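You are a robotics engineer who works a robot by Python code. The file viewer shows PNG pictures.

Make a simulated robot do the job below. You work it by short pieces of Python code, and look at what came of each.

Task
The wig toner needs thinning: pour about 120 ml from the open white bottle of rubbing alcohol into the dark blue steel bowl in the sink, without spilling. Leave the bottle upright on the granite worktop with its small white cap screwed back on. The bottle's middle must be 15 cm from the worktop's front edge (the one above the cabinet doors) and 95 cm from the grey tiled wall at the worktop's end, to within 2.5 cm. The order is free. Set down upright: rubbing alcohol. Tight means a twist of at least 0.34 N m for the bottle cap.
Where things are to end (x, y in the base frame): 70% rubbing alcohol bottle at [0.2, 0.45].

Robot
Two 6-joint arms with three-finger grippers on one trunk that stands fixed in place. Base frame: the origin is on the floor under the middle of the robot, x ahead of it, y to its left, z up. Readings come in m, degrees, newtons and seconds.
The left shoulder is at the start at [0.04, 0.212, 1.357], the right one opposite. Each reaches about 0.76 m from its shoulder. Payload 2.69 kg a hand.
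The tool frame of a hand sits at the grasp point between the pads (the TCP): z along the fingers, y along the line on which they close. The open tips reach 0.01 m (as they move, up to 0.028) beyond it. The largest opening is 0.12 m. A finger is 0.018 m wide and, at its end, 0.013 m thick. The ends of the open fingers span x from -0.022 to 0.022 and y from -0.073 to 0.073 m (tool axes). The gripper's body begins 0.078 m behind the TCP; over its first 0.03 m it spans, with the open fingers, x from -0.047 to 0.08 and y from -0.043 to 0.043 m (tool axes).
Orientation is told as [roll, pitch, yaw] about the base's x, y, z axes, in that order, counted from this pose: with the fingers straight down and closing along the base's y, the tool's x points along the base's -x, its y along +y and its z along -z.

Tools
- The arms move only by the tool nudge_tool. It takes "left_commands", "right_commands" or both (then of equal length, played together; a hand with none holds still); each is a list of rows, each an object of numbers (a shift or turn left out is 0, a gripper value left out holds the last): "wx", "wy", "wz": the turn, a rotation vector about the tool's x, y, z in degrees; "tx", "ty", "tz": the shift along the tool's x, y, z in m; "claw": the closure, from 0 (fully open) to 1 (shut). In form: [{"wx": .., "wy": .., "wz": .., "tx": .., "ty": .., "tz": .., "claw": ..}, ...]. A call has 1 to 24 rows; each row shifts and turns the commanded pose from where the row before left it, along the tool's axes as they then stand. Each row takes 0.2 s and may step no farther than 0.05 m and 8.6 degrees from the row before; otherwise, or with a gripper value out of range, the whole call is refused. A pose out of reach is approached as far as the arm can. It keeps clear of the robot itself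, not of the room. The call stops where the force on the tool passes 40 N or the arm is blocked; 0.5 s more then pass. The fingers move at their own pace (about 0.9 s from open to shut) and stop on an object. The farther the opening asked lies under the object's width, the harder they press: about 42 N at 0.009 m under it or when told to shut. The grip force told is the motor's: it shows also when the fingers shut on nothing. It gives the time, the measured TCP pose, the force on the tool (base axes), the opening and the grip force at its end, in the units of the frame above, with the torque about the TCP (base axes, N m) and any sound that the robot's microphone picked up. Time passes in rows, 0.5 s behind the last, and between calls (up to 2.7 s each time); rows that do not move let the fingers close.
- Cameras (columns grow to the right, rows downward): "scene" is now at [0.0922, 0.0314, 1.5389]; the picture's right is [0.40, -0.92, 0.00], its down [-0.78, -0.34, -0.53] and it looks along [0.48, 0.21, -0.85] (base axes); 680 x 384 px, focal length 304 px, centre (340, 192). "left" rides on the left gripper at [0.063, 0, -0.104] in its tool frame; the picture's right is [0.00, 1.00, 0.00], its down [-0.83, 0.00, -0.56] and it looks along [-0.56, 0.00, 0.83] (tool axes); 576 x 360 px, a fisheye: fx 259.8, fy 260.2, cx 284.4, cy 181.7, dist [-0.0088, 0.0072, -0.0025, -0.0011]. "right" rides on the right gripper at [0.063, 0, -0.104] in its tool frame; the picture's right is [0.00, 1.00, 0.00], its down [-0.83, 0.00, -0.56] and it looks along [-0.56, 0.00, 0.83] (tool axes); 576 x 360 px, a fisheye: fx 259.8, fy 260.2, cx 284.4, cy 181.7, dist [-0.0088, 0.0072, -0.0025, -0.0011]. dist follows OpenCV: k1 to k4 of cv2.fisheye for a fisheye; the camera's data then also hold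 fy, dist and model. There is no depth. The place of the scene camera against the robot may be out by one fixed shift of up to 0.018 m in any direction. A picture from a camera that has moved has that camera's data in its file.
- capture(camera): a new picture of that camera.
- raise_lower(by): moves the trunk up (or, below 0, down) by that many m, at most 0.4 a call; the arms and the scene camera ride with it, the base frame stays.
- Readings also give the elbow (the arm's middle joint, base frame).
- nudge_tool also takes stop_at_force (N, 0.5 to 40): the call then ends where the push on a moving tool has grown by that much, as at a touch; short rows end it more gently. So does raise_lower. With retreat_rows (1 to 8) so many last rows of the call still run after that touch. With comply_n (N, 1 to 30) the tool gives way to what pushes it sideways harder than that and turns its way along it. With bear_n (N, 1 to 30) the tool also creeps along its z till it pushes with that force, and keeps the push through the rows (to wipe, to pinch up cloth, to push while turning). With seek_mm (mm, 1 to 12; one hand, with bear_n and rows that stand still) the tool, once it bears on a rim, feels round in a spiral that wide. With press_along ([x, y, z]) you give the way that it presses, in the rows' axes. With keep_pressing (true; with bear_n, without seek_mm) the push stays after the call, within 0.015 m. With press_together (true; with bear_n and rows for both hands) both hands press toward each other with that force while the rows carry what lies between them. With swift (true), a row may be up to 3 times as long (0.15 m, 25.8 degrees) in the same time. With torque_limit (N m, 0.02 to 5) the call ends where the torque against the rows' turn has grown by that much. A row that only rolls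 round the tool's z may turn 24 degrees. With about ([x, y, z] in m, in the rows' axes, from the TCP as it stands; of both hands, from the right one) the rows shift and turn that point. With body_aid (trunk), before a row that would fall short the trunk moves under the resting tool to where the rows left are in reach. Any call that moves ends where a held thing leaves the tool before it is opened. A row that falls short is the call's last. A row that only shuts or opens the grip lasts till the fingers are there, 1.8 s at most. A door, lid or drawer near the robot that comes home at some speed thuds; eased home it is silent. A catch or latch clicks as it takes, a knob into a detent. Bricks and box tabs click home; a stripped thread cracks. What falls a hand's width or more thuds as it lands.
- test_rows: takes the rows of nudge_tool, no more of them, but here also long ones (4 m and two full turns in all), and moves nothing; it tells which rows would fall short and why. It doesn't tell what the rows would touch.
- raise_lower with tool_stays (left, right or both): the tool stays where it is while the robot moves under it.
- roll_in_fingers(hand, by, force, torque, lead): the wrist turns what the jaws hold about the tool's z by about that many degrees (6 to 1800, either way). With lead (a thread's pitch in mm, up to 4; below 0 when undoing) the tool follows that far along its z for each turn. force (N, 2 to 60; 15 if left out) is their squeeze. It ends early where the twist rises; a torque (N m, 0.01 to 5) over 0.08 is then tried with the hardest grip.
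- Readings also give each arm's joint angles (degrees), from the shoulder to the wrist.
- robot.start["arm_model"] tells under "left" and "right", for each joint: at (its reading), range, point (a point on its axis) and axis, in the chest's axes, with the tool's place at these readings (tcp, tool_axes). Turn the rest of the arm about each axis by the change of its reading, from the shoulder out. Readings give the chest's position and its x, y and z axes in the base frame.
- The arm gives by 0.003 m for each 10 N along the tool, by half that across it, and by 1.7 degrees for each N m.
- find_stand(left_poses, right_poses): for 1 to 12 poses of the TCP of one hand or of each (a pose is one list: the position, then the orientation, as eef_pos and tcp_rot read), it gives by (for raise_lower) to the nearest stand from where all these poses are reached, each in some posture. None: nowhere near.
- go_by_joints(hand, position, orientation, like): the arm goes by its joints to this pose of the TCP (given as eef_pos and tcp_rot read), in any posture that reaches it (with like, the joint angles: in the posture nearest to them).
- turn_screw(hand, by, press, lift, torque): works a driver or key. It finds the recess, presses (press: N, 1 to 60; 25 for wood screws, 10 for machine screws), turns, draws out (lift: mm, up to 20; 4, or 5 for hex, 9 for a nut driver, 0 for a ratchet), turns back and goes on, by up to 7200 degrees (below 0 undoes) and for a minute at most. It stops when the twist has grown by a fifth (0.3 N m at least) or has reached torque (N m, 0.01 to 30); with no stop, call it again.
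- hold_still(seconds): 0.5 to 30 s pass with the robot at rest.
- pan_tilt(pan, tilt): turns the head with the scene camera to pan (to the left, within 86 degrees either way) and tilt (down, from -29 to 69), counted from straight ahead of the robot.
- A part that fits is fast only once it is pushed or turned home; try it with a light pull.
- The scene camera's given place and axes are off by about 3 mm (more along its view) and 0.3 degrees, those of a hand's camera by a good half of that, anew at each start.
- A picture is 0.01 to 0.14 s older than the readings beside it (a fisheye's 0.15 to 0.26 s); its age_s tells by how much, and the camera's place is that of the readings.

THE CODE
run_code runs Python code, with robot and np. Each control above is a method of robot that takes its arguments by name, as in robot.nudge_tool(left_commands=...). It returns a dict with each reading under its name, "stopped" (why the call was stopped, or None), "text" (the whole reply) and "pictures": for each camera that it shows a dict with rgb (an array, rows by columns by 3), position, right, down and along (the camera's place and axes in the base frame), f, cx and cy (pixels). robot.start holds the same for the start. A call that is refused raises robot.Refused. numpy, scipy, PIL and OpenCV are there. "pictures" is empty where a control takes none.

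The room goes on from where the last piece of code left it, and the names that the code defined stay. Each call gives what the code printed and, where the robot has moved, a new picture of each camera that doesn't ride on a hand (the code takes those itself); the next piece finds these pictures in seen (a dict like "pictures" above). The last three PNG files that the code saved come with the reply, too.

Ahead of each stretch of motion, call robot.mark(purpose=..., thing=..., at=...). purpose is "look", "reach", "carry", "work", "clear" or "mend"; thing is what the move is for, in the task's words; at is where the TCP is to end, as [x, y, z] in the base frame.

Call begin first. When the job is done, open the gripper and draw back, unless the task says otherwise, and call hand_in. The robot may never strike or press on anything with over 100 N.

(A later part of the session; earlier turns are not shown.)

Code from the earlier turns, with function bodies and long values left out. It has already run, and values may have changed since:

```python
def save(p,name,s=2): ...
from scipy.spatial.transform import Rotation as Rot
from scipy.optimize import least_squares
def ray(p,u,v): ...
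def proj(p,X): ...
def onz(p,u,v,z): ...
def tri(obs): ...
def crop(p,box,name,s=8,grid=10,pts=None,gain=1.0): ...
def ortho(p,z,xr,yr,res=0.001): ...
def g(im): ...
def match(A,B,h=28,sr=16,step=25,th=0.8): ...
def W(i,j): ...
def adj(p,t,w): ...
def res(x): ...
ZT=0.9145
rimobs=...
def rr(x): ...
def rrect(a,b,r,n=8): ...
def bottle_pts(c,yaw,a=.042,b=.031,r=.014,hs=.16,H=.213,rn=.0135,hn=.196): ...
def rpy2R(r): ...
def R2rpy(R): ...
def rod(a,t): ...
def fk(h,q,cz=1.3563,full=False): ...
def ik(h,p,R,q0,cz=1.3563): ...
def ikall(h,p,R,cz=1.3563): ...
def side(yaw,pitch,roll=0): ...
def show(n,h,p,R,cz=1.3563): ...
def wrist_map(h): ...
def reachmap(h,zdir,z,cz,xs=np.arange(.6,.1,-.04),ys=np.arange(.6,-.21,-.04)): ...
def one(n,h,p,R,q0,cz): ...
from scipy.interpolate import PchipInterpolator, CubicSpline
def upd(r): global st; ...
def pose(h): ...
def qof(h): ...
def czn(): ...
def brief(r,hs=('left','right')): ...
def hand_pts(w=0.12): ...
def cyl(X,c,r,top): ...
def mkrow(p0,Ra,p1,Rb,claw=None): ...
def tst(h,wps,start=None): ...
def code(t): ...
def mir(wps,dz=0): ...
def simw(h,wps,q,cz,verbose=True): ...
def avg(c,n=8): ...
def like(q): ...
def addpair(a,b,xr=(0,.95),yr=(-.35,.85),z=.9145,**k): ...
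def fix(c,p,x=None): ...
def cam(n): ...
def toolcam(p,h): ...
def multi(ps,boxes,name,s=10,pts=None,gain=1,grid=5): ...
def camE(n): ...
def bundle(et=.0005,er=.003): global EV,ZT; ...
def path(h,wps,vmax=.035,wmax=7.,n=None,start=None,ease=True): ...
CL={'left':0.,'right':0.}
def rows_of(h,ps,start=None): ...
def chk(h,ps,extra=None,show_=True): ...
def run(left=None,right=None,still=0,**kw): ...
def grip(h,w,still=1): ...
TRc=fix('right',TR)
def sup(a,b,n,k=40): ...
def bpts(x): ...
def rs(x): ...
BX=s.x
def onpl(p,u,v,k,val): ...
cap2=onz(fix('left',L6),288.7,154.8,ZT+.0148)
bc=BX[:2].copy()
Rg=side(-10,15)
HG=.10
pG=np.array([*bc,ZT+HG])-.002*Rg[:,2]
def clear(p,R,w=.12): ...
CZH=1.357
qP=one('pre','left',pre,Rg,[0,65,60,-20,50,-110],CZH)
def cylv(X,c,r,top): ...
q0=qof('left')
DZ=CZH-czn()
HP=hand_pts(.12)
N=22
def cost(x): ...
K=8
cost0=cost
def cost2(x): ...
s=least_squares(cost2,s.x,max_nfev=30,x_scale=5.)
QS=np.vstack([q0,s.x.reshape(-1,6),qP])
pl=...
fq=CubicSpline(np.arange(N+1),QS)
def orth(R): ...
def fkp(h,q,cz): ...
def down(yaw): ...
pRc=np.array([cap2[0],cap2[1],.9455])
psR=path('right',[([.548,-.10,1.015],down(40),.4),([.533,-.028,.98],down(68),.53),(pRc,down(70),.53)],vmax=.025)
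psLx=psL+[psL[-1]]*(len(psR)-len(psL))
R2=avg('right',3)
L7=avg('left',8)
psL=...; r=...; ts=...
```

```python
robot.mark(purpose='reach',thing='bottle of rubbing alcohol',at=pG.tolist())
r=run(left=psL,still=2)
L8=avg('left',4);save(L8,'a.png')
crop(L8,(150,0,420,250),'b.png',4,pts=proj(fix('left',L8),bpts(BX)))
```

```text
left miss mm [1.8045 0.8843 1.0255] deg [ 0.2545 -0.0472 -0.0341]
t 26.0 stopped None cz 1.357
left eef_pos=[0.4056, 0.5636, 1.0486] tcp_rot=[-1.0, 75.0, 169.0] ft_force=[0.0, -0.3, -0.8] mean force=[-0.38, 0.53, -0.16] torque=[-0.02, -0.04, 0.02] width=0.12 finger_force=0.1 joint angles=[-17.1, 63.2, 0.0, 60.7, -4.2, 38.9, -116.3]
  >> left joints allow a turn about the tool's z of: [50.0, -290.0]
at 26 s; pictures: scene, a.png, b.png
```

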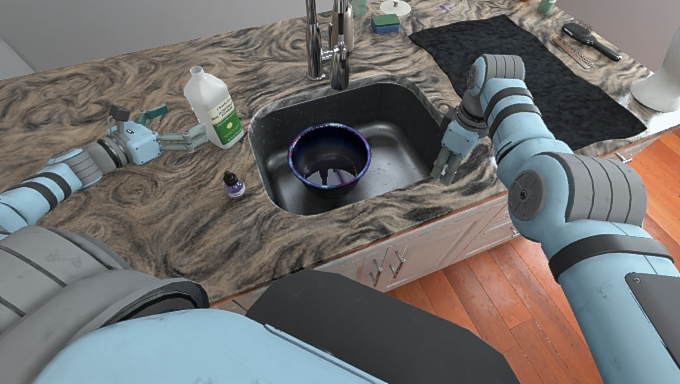

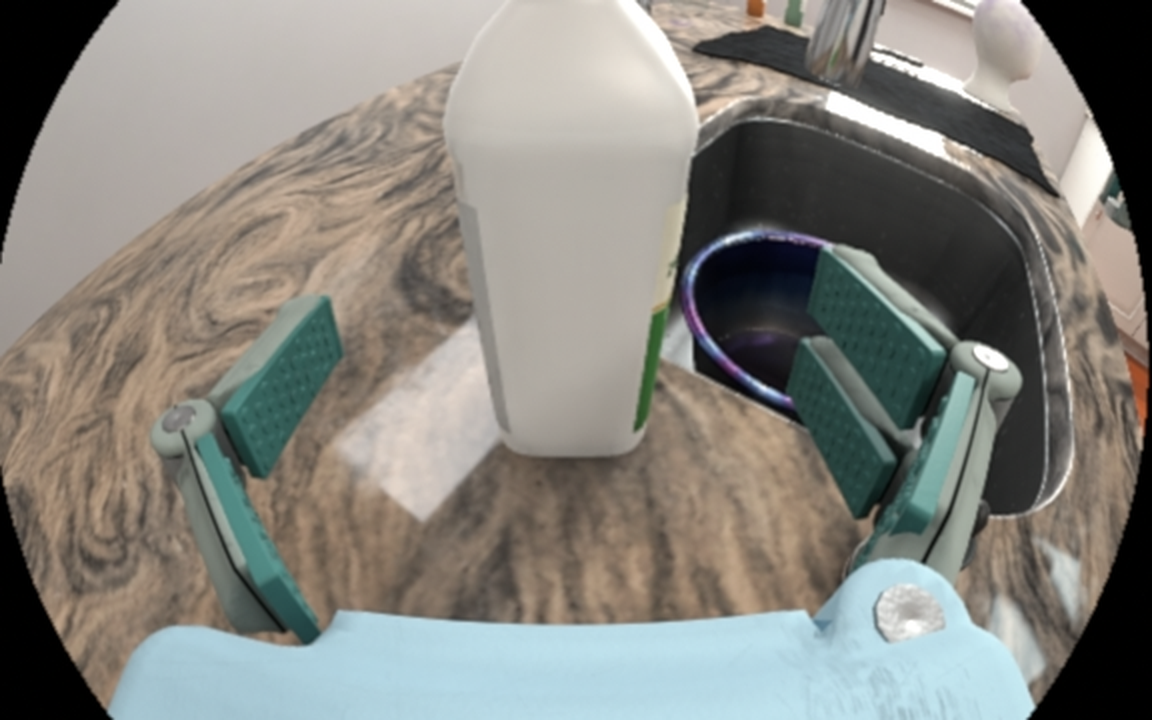

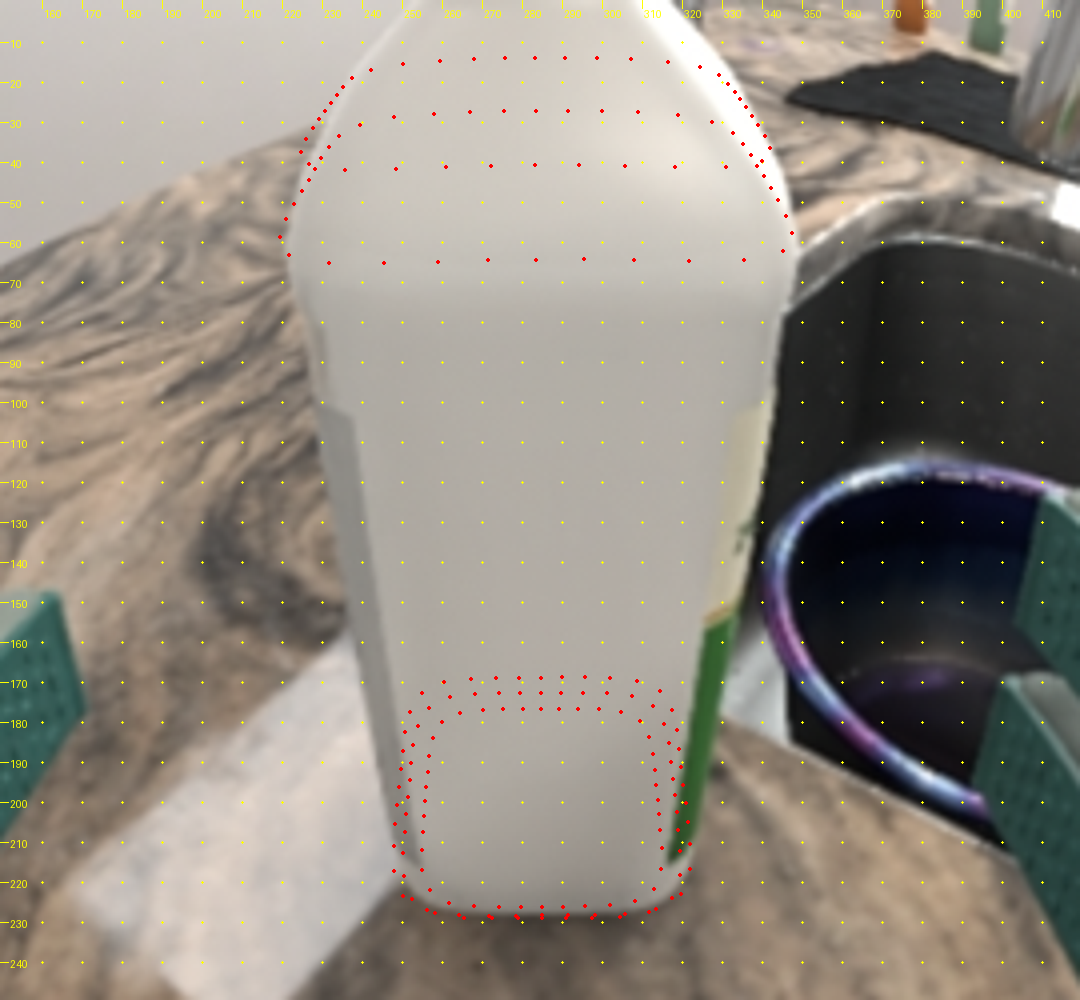

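```python
c8=fix('left',L8)
for (a,b,z) in[((255,217),(316,216.5),.9356),((237.5,103.5),(333,102),1.053)]:
    A,B=onz(c8,*a,z),onz(c8,*b,z);d=A-B;print(A,B,(A+B)/2,np.degrees(np.arctan2(d[1],d[0]))-90)
bc=np.array([.4894,.5470]);pG=np.array([*bc,ZT+HG])-.002*Rg[:,2]
ps=path('left',[(pG,Rg,.08)],vmax=.022)
if chk('left',ps,show_=False):
    r=run(left=ps,still=2)
    L9=avg('left',4);save(L9,'a.png');S4=avg('scene',3);crop(S4,(150,50,280,170),'b.png',7)
```

```text
[0.4586 0.5809 0.9356] [0.449  0.5258 0.9356] [0.4538 0.5533 0.9356] -9.962982218233606
[0.4607 0.5808 1.053 ] [0.4518 0.5243 1.053 ] [0.4563 0.5526 1.053 ] -9.021279510748826
left 7 rows; err 0.0000 dq 8 [  19.   47.   33.  -43.   49. -106.] every row is in reach
left miss mm [-1.4975 -0.1355  0.1016] deg [-0.1441 -0.0766 -0.0831]
t 27.9 stopped None cz 1.357
left eef_pos=[0.486, 0.5472, 1.0149] tcp_rot=[0.5, 75.1, 170.4] ft_force=[-0.2, -0.4, 0.5] mean force=[0.66, 0.59, 0.01] torque=[0.0, 0.02, 0.03] width=0.1106 finger_force=0.1 joint angles=[17.5, 47.2, 0.0, 34.3, -42.4, 48.5, -105.5]
  >> left joints allow a turn about the tool's z of: [60.0, -270.0]
at 28 s; pictures: scene, a.png, b.png
```

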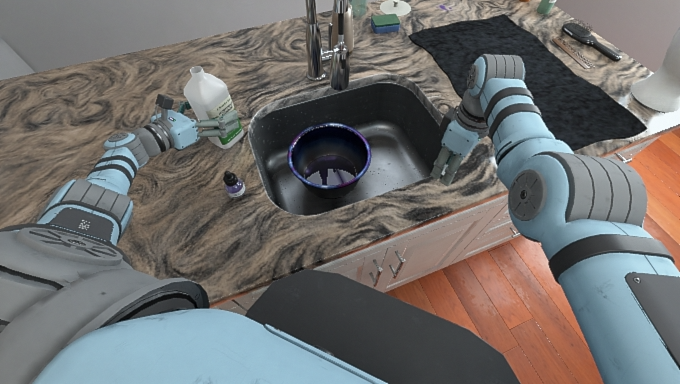

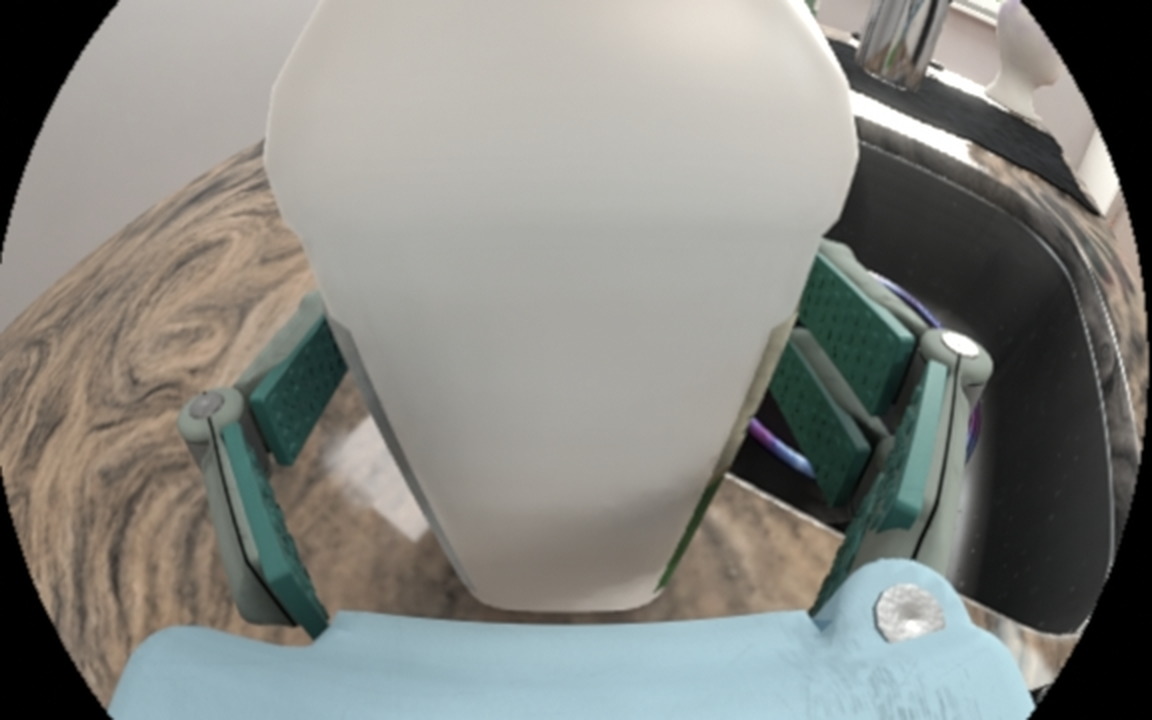

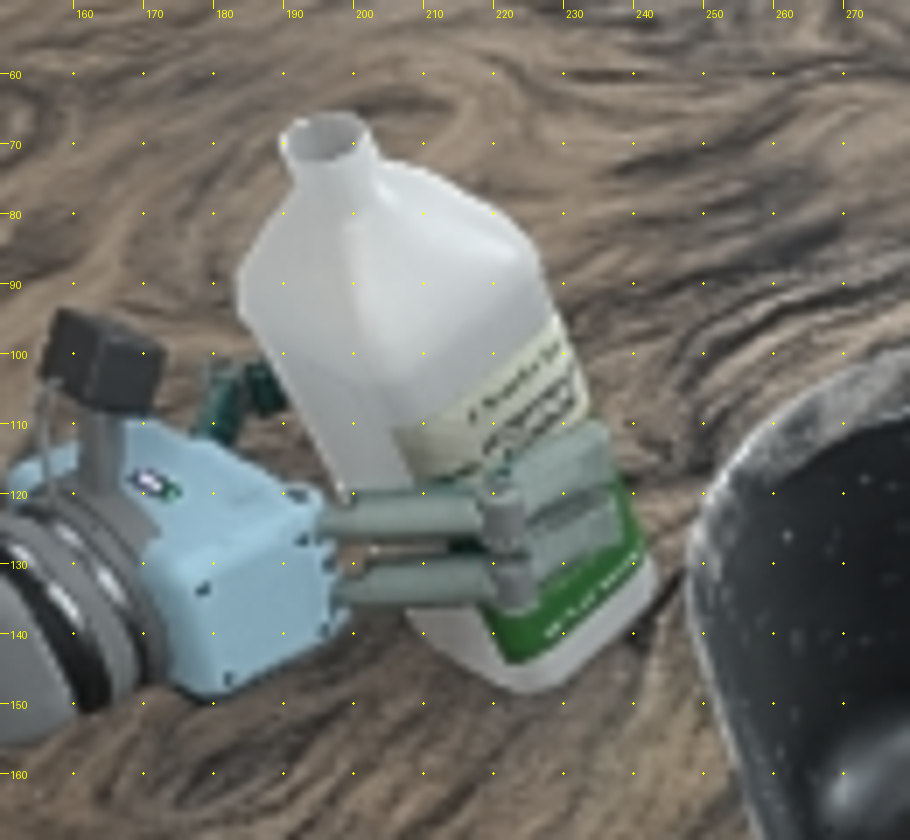

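```python
CL['left']=1-.0665/.12
r=robot.nudge_tool(left_commands=[{'claw':1-.088/.12},{'claw':1-.078/.12},{'claw':CL['left']},{'tx':0.},{'tx':0.}]);brief(r,('left',))
L10=avg('left',4);save(L10,'a.png');S5=avg('scene',3);crop(S5,(150,50,280,170),'b.png',7)
```

```text
t 29.9 stopped None cz 1.357
left eef_pos=[0.4868, 0.5462, 1.0146] tcp_rot=[0.8, 75.1, 170.8] ft_force=[2.0, 1.5, 1.8] mean force=[0.22, 0.41, 0.69] torque=[0.06, 0.0, 0.0] width=0.0736 finger_force=24.6 joint angles=[17.8, 47.2, 0.0, 33.9, -42.6, 48.7, -105.4]
  >> left joints allow a turn about the tool's z of: [60.0, -270.0]
at 30 s; pictures: scene, a.png, b.png
```

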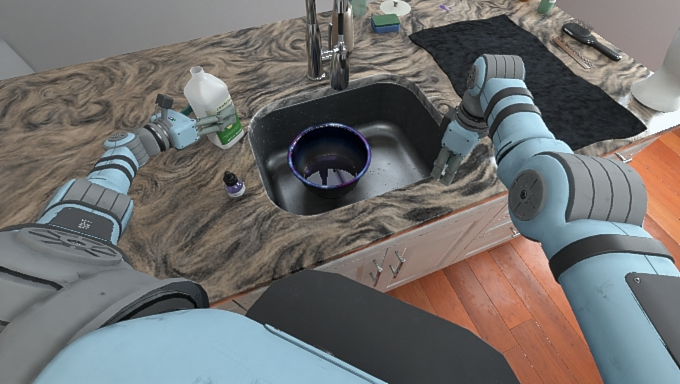

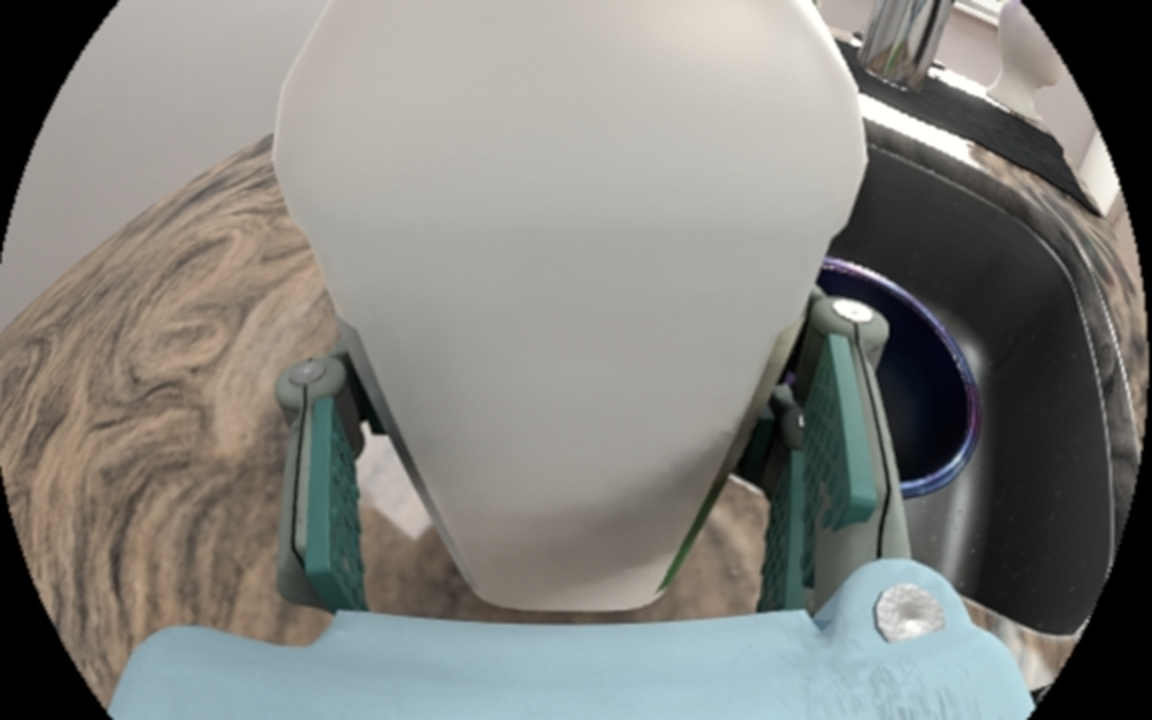

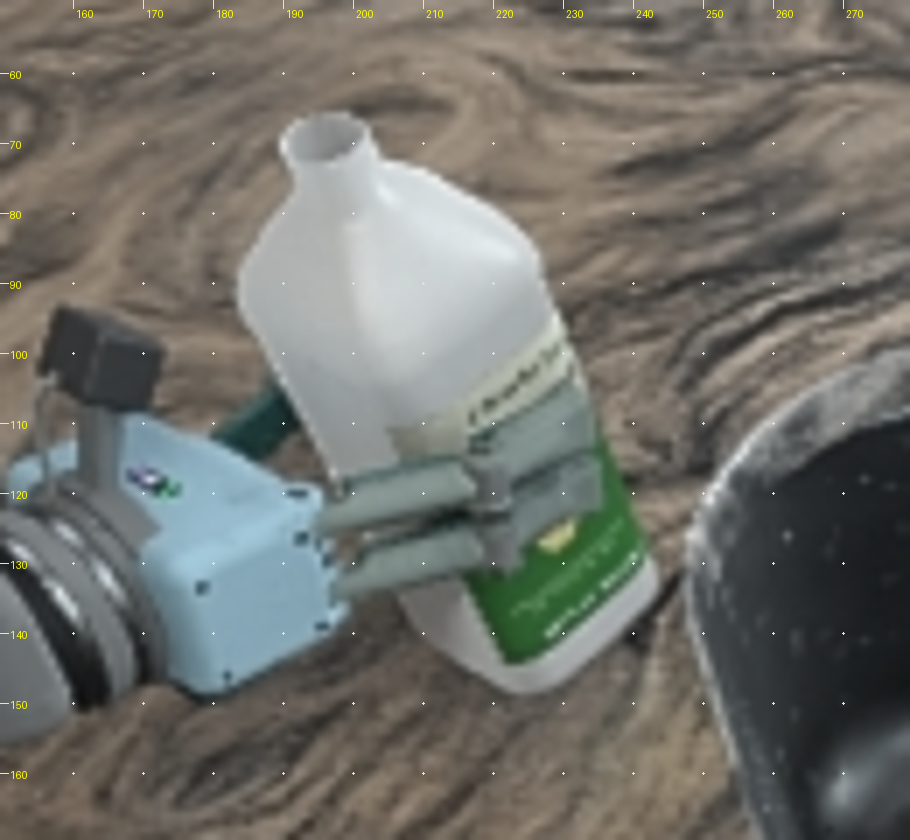

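```python
gp,gR=pose('left')
gp=np.array([.4865,.5467,1.0147])
aT=gR.T@[0,0,1.];baseT=gR.T@(np.array([*bc,ZT])-gp);baseT[1]=0;aT[1]=0;aT/=np.linalg.norm(aT);HB=.2137;mouthT=baseT+HB*aT;print(aT,baseT,mouthT)
BT=np.c_[np.cross([0,-1.,0],aT),[0,-1.,0],aT]
prof=[(0,.032,5.5),(.006,.038,5.5),(.08,.038,5.5),(.165,.038,5.5),(.178,.033,4.5),(.19,.022,3),(.197,.0135,2),(HB,.0135,2)]
BP=np.vstack([np.c_[sup(a,a,n,24),np.full(24,z)] for z,a,n in prof])@BT.T+baseT
def pourpose(th,yaw,pit,mxy,sgn=1,gap=.014):
    c=(np.cos(np.radians(th))+aT[2]*np.sin(np.radians(pit)))/(aT[0]*np.cos(np.radians(pit)))
    R=side(yaw,pit,sgn*np.degrees(np.arccos(np.clip(c,-1,1))))
    p=np.r_[mxy,0]-R@mouthT;p[2]=ZT+gap-(BP@R.T)[:,2].min();return p,R
def armclear(q,cz):
    p,R,pts=fk('left',q,cz,True);el,wr=pts[2],pts[4]
    X=np.vstack([np.linspace(el,wr,12),np.linspace(wr,p-.1*R[:,2],6)])
    return min(cyl(X,(.347,.421),.013,1.0)-.05,cyl(hand_pts(.075)@R.T+p,(.347,.421),.015,1.0)),X[:,2].min()-.05-ZT,cyl(np.vstack([BP,hand_pts(.075)])@R.T+p,(.68,.291),.021,1.4)
for mxy in[(.585,.32),(.565,.315)]:
  for yaw in(-25,-15,-5):
    for pit in(18,24,30):
        out=[]
        for th in(60,75,90):
            p,R=pourpose(th,yaw,pit,mxy);q,e=ik('left',p,R,np.array([30,35,40,-80,30,-140.]),czn())
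            out.append(f"{np.round(q).astype(int)} {'E%.3f'%e if e>5e-4 else ''} {np.round(armclear(q,czn()),3)}")
        print(mxy,yaw,pit,*out)
```

```text
[ 0.9664  0.     -0.2571] [-0.0963  0.      0.0285] [ 0.1102  0.     -0.0264]
(0.585, 0.32) -25 18 [  50   29   12  -76   48 -168] E0.023 [0.073 0.09  0.036] [  45   28   22  -84   43 -172] E0.042 [0.071 0.086 0.031] [  41   26   32  -97   38 -172] E0.063 [0.068 0.079 0.026]
(0.585, 0.32) -25 24 [  52   30   12  -86   49 -162] E0.017 [0.091 0.097 0.038] [  49   28   18  -90   44 -172] E0.034 [0.085 0.089 0.032] [  44   26   29 -102   39 -172] E0.055 [0.08  0.082 0.025]
(0.585, 0.32) -25 30 [  54   30   12  -96   50 -155] E0.011 [0.111 0.105 0.04 ] [  54   28   12  -97   45 -172] E0.029 [0.1   0.095 0.033] [  47   26   25 -109   41 -172] E0.048 [0.092 0.086 0.025]
(0.585, 0.32) -15 18 [  42   29   22  -72   41 -163]  [0.053 0.079 0.047] [  41   28   26  -78   37 -172] E0.019 [0.052 0.074 0.042] [  37   27   34  -92   31 -172] E0.041 [0.05  0.067 0.034]
(0.585, 0.32) -15 24 [  38   30   36  -90   40 -142]  [0.07  0.09  0.049] [  46   28   19  -85   39 -172] E0.009 [0.068 0.077 0.044] [  41   26   30  -98   34 -172] E0.032 [0.063 0.07  0.033]
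(0.585, 0.32) -15 30 [  37   31   43 -105   43 -126]  [0.088 0.101 0.05 ] [  52   29   12  -94   41 -170] E0.004 [0.089 0.085 0.044] [  46   26   24 -105   36 -172] E0.025 [0.077 0.075 0.032]
(0.585, 0.32) -5 18 [  26   29   53  -91   24 -131]  [0.037 0.079 0.055] [  33   28   36  -74   27 -169]  [0.026 0.061 0.053] [  33   26   38  -88   23 -172] E0.021 [0.028 0.054 0.047]
(0.585, 0.32) -5 24 [  25   30   58 -111   29 -109]  [0.057 0.09  0.057] [  32   29   44  -98   28 -145]  [0.047 0.072 0.053] [  37   26   33  -93   26 -172] E0.009 [0.042 0.057 0.046]
(0.585, 0.32) -5 30 [  26   31   63 -124   36  -97]  [0.079 0.101 0.058] [  32   29   48 -115   33 -129]  [0.068 0.083 0.053] [  43   26   24 -100   30 -172]  [0.062 0.062 0.045]
(0.565, 0.315) -25 18 [  48   30   12  -74   51 -170] E0.011 [0.064 0.084 0.048] [  42   29   26  -82   45 -172] E0.030 [0.062 0.08  0.044] [  37   27   36  -94   39 -172] E0.053 [0.057 0.074 0.04 ]
(0.565, 0.315) -25 24 [  51   31   12  -84   52 -163] E0.004 [0.084 0.091 0.05 ] [  46   29   21  -88   47 -172] E0.021 [0.075 0.084 0.044] [  40   27   33 -100   41 -172] E0.044 [0.068 0.077 0.039]
(0.565, 0.315) -25 30 [  47   32   24  -96   53 -148]  [0.1   0.101 0.051] [  52   29   14  -95   48 -172] E0.015 [0.092 0.09  0.044] [  44   27   29 -107   43 -172] E0.036 [0.081 0.081 0.036]
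(0.565, 0.315) -15 18 [  30   31   42  -77   37 -149]  [0.042 0.079 0.058] [  36   29   31  -75   38 -172] E0.009 [0.039 0.067 0.053] [  33   28   39  -90   32 -172] E0.032 [0.038 0.062 0.046]
(0.565, 0.315) -15 24 [  29   32   50  -94   38 -131]  [0.063 0.09  0.059] [  39   30   29  -84   40 -167]  [0.056 0.072 0.054] [  37   28   35  -95   35 -172] E0.021 [0.048 0.064 0.045]
(0.565, 0.315) -15 30 [  29   33   55 -107   43 -118]  [0.082 0.101 0.061] [  38   30   37 -100   42 -151]  [0.075 0.083 0.053] [  42   27   29 -102   38 -172] E0.013 [0.063 0.069 0.043]
(0.565, 0.315) -5 18 [  19   30   62  -97   22 -121]  [0.028 0.079 0.068] [  25   29   49  -81   24 -157]  [0.018 0.061 0.065] [  27   27   45  -85   23 -172] E0.013 [0.014 0.049 0.057]
(0.565, 0.315) -5 24 [  19   32   67 -116   28 -101]  [0.051 0.09  0.069] [  24   30   55 -105   27 -134]  [0.041 0.072 0.065] [  31   27   40  -91   27 -171]  [0.026 0.05  0.056]
(0.565, 0.315) -5 30 [  20   33   71 -126   36  -90]  [0.066 0.101 0.07 ] [  26   31   58 -119   34 -120]  [0.063 0.083 0.065] [  33   28   43 -111   31 -154]  [0.049 0.061 0.054]
at 30 s; pictures: none, as the robot has not moved
```

```python
c7=fix('left',L7)
rimobs=[(camE('S0'),rimobs[0][1]),(camE('L0'),rimobs[1][1]),(c7,[(155.5,62),(258,166.7),(357.5,65),(175,122),(335,130)])]
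def rr(x): return np.array([np.linalg.norm(onz(p,u,v,x[2])[:2]-x[:2])-x[3] for p,l in rimobs for u,v in l])
s=least_squares(rr,[.6,.3,.8,.12]);print('bowl',s.x,np.round(s.fun*1000,1));bowl=s.x
for mxy,yaw in[((.585,.33),-2),((.585,.33),1),((.59,.325),2)]:
    for th in(35,50,60,70,80,90,100):
        p,R=pourpose(th,yaw,30,mxy);q,e=ik('left',p,R,np.array([30,35,40,-110,30,-120.]),czn());a=R@aT
        print(mxy,yaw,th,p,np.round(q),'E%.3f'%e if e>5e-4 else '',np.round(armclear(q,czn()),3),'mouth z %.3f dir %.0f'%((p+R@mouthT)[2],np.degrees(np.arctan2(a[1],a[0]))))
```

```text
bowl [0.6143 0.2955 0.8254 0.1288] [-0.4  1.6 -1.8  0.9 -0.6 -0.  -0.1  0.   0.2  1.  -0.2 -1.   3.2  0.4 -0.1 -0.5  0.4 -1.3 -1.7 -0.3  0.2]
(0.585, 0.33) -2 35 [0.5646 0.393  1.0336] [  16.   32.   82. -141.   40.  -44.]  [0.072 0.119 0.064] mouth z 1.126 dir -74
(0.585, 0.33) -2 50 [0.5771 0.4173 1.0244] [  20.   33.   72. -133.   37.  -71.]  [0.067 0.11  0.067] mouth z 1.096 dir -86
(0.585, 0.33) -2 60 [0.5869 0.4287 1.0154] [  24.   32.   65. -128.   35.  -91.]  [0.077 0.101 0.068] mouth z 1.071 dir -93
(0.585, 0.33) -2 70 [0.5975 0.4362 1.0041] [  28.   31.   56. -122.   33. -111.]  [0.071 0.09  0.065] mouth z 1.042 dir -98
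(0.585, 0.33) -2 80 [0.6087 0.4393 0.9908] [  33.   29.   45. -116.   31. -134.]  [0.063 0.076 0.061] mouth z 1.009 dir -104
(0.585, 0.33) -2 90 [0.6201 0.4377 0.9757] [  40.   27.   30. -104.   28. -164.]  [0.058 0.061 0.055] mouth z 0.974 dir -109
(0.585, 0.33) -2 100 [0.6313 0.4312 0.987 ] [  42.   26.   30. -109.   28. -172.]  [0.067 0.073 0.048] mouth z 0.966 dir -116
(0.585, 0.33) 1 35 [0.5613 0.3918 1.0336] [  15.   31.   85. -147.   41.  -37.]  [0.074 0.119 0.064] mouth z 1.126 dir -71
(0.585, 0.33) 1 50 [0.5725 0.4167 1.0244] [  19.   32.   76. -140.   37.  -63.]  [0.063 0.11  0.069] mouth z 1.096 dir -83
(0.585, 0.33) 1 60 [0.5817 0.4287 1.0154] [  22.   32.   69. -135.   35.  -81.]  [0.07  0.101 0.069] mouth z 1.071 dir -90
(0.585, 0.33) 1 70 [0.592  0.4367 1.0041] [  25.   31.   60. -130.   32. -101.]  [0.069 0.09  0.068] mouth z 1.042 dir -95
(0.585, 0.33) 1 80 [0.603  0.4404 0.9908] [  30.   29.   51. -124.   29. -123.]  [0.06  0.076 0.064] mouth z 1.009 dir -101
(0.585, 0.33) 1 90 [0.6144 0.4394 0.9757] [  35.   27.   39. -115.   26. -149.]  [0.053 0.061 0.058] mouth z 0.974 dir -106
(0.585, 0.33) 1 100 [0.626  0.4335 0.987 ] [  38.   26.   38. -119.   27. -158.]  [0.066 0.073 0.05 ] mouth z 0.966 dir -113
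(0.59, 0.325) 2 35 [0.5653 0.3864 1.0336] [  16.   29.   85. -151.   42.  -35.]  [0.08  0.119 0.058] mouth z 1.126 dir -70
(0.59, 0.325) 2 50 [0.576  0.4115 1.0244] [  19.   31.   76. -144.   38.  -60.]  [0.065 0.11  0.062] mouth z 1.096 dir -82
(0.59, 0.325) 2 60 [0.585  0.4236 1.0154] [  22.   31.   69. -139.   35.  -78.]  [0.07  0.101 0.063] mouth z 1.071 dir -89
(0.59, 0.325) 2 70 [0.5951 0.4318 1.0041] [  26.   30.   61. -134.   32.  -98.]  [0.069 0.09  0.062] mouth z 1.042 dir -94
(0.59, 0.325) 2 80 [0.6061 0.4357 0.9908] [  30.   28.   52. -128.   29. -119.]  [0.06  0.076 0.057] mouth z 1.009 dir -100
(0.59, 0.325) 2 90 [0.6175 0.4349 0.9757] [  35.   26.   40. -119.   25. -145.]  [0.053 0.061 0.051] mouth z 0.974 dir -105
(0.59, 0.325) 2 100 [0.6292 0.4292 0.987 ] [  38.   25.   39. -123.   26. -154.]  [0.067 0.073 0.044] mouth z 0.966 dir -112
at 30 s; pictures: none, as the robot has not moved
```

```python
PP=lambda th:pourpose(th,0,30,(.592,.325))
p35,R35=PP(35);cl=1-.0633/.12
ps=path('left',[(gp+[.003,-.004,.022],side(-10,16,1),cl),([.53,.465,1.04],side(-8,20,12)),(p35,R35)],vmax=.02,wmax=4.5)
if chk('left',ps,lambda p,R,c:'low %.3f drop %.3f'%((BP@R.T+p)[:,2].min()-ZT,cyl(hand_pts(.075)@R.T+p,(.347,.421),.015,1.0))):
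    robot.mark(purpose='carry',thing='bottle of rubbing alcohol',at=p35.tolist())
    r=run(left=ps)
    if not r['stopped']:
        WL=[]
        for i in range(3):
            r=robot.hold_still(seconds=2);brief(r,('left',));WL.append(r['left_mean force'])
    L11=avg('left',3);save(L11,'a.png');S6=avg('scene',4);p,R=pose('left');crop(S6,(200,40,400,210),'b.png',5,pts=proj(fix('scene',S6),BP@R.T+p))
```

```text
0 [0.4872 0.5458 1.0222] [  16.   48.   39.  -43.   46. -103.]  low 0.007 drop 0.088
1 [0.4895 0.5427 1.0367] [ 12.  50.  47. -44.  41. -97.]  low 0.021 drop 0.089
2 [0.4988 0.5261 1.0386] [ 10.  50.  54. -50.  36. -93.]  low 0.021 drop 0.077
3 [0.5076 0.5091 1.0394] [  9.  49.  59. -56.  32. -88.]  low 0.021 drop 0.065
4 [0.5163 0.4921 1.0398] [  9.  48.  64. -65.  29. -82.]  low 0.020 drop 0.056
5 [0.5249 0.475  1.04  ] [  9.  46.  68. -75.  27. -75.]  low 0.020 drop 0.051
6 [0.5336 0.4579 1.0399] [ 10.  44.  72. -89.  26. -66.]  low 0.019 drop 0.046
7 [0.5424 0.4409 1.0394] [  11.   41.   75. -104.   27.  -56.]  low 0.018 drop 0.047
8 [0.5504 0.4251 1.0383] [  12.   39.   78. -118.   30.  -48.]  low 0.016 drop 0.052
9 [0.5574 0.4113 1.037 ] [  14.   36.   80. -129.   33.  -43.]  low 0.015 drop 0.059
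10 [0.5637 0.3987 1.0354] [  15.   33.   82. -138.   37.  -41.]  low 0.014 drop 0.068
11 [0.5676 0.391  1.0342] [  16.   31.   83. -144.   40.  -40.]  low 0.014 drop 0.075
12 [0.5694 0.3872 1.0336] [  17.   30.   83. -146.   41.  -40.]  low 0.014 drop 0.079
left 13 rows; err 0.0000 dq 15 [  17.   30.   83. -146.   41.  -40.] every row is in reach
left miss mm [-1.4116 -0.5479  0.6751] deg [-0.0624  0.1056  0.131 ]
t 33.6 stopped None cz 1.3567
left eef_pos=[0.568, 0.3867, 1.0343] tcp_rot=[-44.2, 45.6, 126.4] ft_force=[0.2, -0.5, -5.0] torque=[-0.08, 0.01, 0.01] width=0.0736 finger_force=41.7 joint angles=[16.6, 30.1, 0.0, 83.7, -146.4, 41.3, -39.2]
  >> left joints allow a turn about the tool's z of: [130.0, -210.0]
t 35.6 stopped None cz 1.3567
left eef_pos=[0.5697, 0.3857, 1.0333] tcp_rot=[-44.2, 45.6, 126.3] ft_force=[0.0, 0.7, -4.5] mean force=[0.03, 0.01, -4.64] torque=[-0.1, -0.02, 0.0] width=0.0736 finger_force=41.8 joint angles=[16.7, 29.9, 0.0, 83.4, -146.4, 41.2, -39.4]
t 37.6 stopped None cz 1.3567
left eef_pos=[0.5697, 0.3857, 1.0333] tcp_rot=[-44.2, 45.6, 126.3] ft_force=[-1.4, -0.4, -4.5] mean force=[-0.05, -0.14, -4.74] torque=[-0.11, 0.01, -0.01] width=0.0736 finger_force=41.7 joint angles=[16.7, 29.9, 0.0, 83.4, -146.4, 41.2, -39.4]
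t 39.6 stopped None cz 1.3567
left eef_pos=[0.5696, 0.3857, 1.0333] tcp_rot=[-44.2, 45.6, 126.3] ft_force=[0.0, 0.3, -4.1] mean force=[-0.21, -0.05, -4.61] torque=[-0.09, -0.01, -0.01] width=0.0736 finger_force=41.2 joint angles=[16.7, 29.9, 0.0, 83.4, -146.4, 41.2, -39.4]
at 40 s; pictures: scene, a.png, b.png
```

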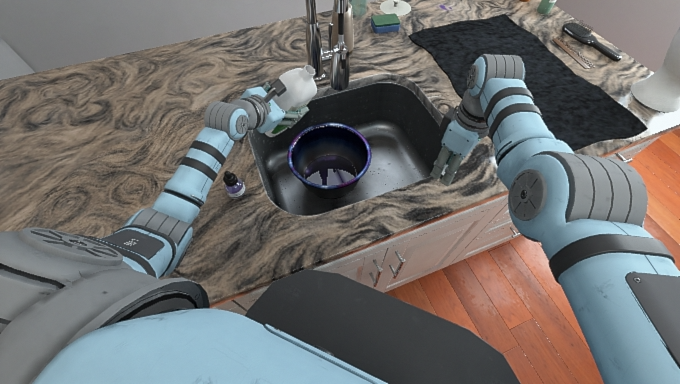

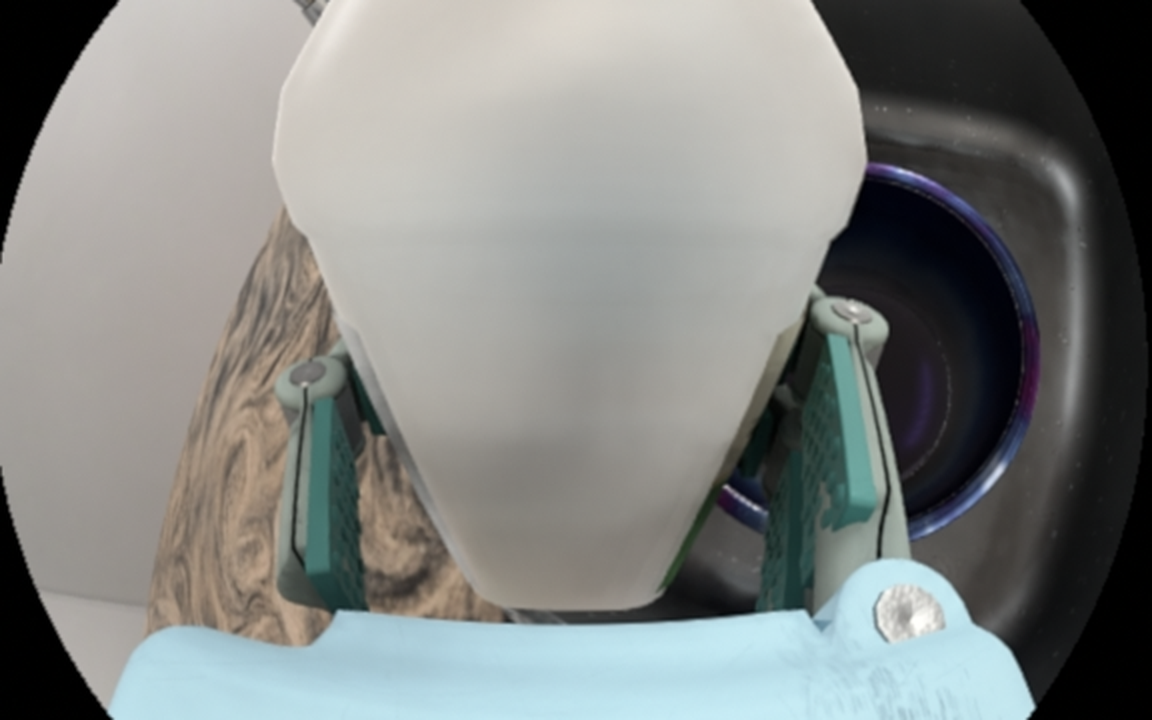

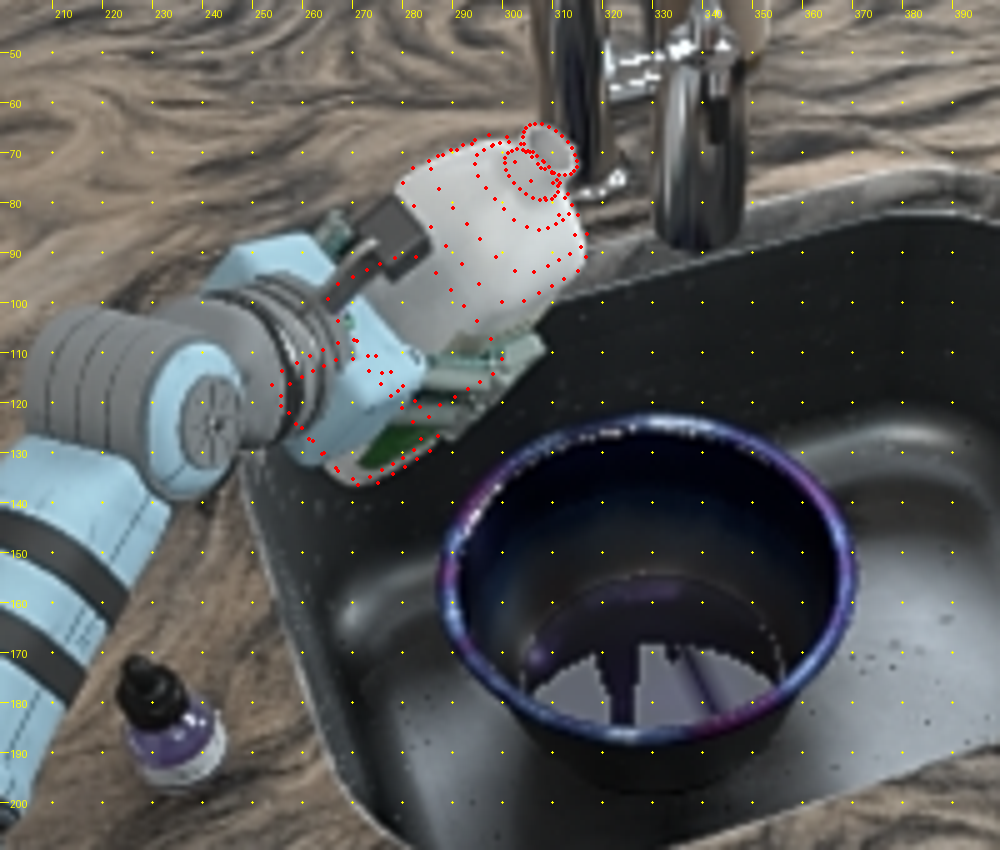

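```python
gx=np.arange(-.0375,.038,.001);gz=np.arange(.002,HB,.001)
GX,GY,GZ=np.meshgrid(gx,gx,gz,indexing='ij');pf=np.array(prof)
A_=np.interp(GZ,pf[:,0],pf[:,1])-.002;N_=np.interp(GZ,pf[:,0],pf[:,2])
ins=(np.abs(GX/A_)**N_+np.abs(GY/A_)**N_)<1;VOX=np.c_[GX[ins],GY[ins],GZ[ins]];print('capacity',len(VOX)/1000)
def Vhold(R,head=0):
    u=BT.T@(R.T@[0,0,1.]);lip=HB*u[2]-.0115*np.hypot(u[0],u[1]);return (VOX@u<lip+head).sum()/1000
for th in(70,74,78,80,82,84,86,88,90,92): print(th,Vhold(PP(th)[1]),Vhold(PP(th)[1],.003))
def tilt(): return np.degrees(np.arccos((pose('left')[1]@aT)[2]))
TH=35.
def goth(th,n,still=0,ease=True):
    global TH
    w=np.array([min(1,(i+1)/2.5,(n-i)/3.) if ease else 1 for i in range(n)]);ths=TH+(th-TH)*np.cumsum(w)/w.sum()
    rows=rows_of('left',[(*PP(t),None) for t in ths],start=PP(TH))+[{'tx':0.}]*still
    r=upd(robot.nudge_tool(left_commands=rows));TH=th
    if r['stopped'] or 'reach' in r['text']: print(r['text'])
    return r
assert Vhold(PP(75)[1])>640
robot.mark(purpose='work',thing='pour rubbing alcohol into the dark blue steel bowl',at=PP(88)[0].tolist())
r=goth(75,12,still=3);brief(r,('left',));print(tilt(),pose('left')[0]-PP(75)[0])
BASE=[]
for i in range(4):
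    r=upd(robot.hold_still(seconds=4));BASE.append(r['left_mean force']);print(r['time'],r['left_mean force'],r['right_mean force'],r['left_torque'])
L12=avg('left',8);save(L12,'a.png');S7=avg('scene',8);crop(S7,(200,40,400,210),'b.png',5);R4=avg('right',8);save(R4,'c.png')
```

```text
capacity 907.136
70 780.794 803.933
74 726.82 756.991
78 641.005 680.332
80 586.677 629.345
82 527.287 572.229
84 464.995 511.05
86 401.456 447.823
88 337.84 383.802
90 275.558 320.28
92 216.921 258.981
t 42.7 stopped None cz 1.3567
left eef_pos=[0.6043, 0.4344, 0.9977] tcp_rot=[-59.7, 7.7, 94.4] ft_force=[0.5, 0.2, -4.6] mean force=[0.14, -0.13, -4.64] torque=[-0.12, 0.04, -0.01] width=0.0736 finger_force=41.3 joint angles=[29.3, 29.0, 0.0, 53.6, -125.9, 31.0, -115.2]
  >> left joints allow a turn about the tool's z of: [50.0, -280.0]
75.04673826028628 [-0.002   0.0005  0.    ]
46.7 [-0.03, 0.07, -4.52] [-0.04, -0.11, -0.07] [-0.12, -0.02, 0.03]
50.7 [-0.03, 0.04, -4.6] [0.18, -0.09, -0.16] [-0.09, 0.05, 0.04]
54.7 [0.01, -0.03, -4.62] [-0.08, -0.05, -0.18] [-0.08, 0.03, -0.01]
58.7 [0.06, -0.07, -4.7] [0.03, -0.04, 0.05] [-0.07, -0.03, -0.03]
at 59 s; pictures: scene, a.png, b.png, c.png
```

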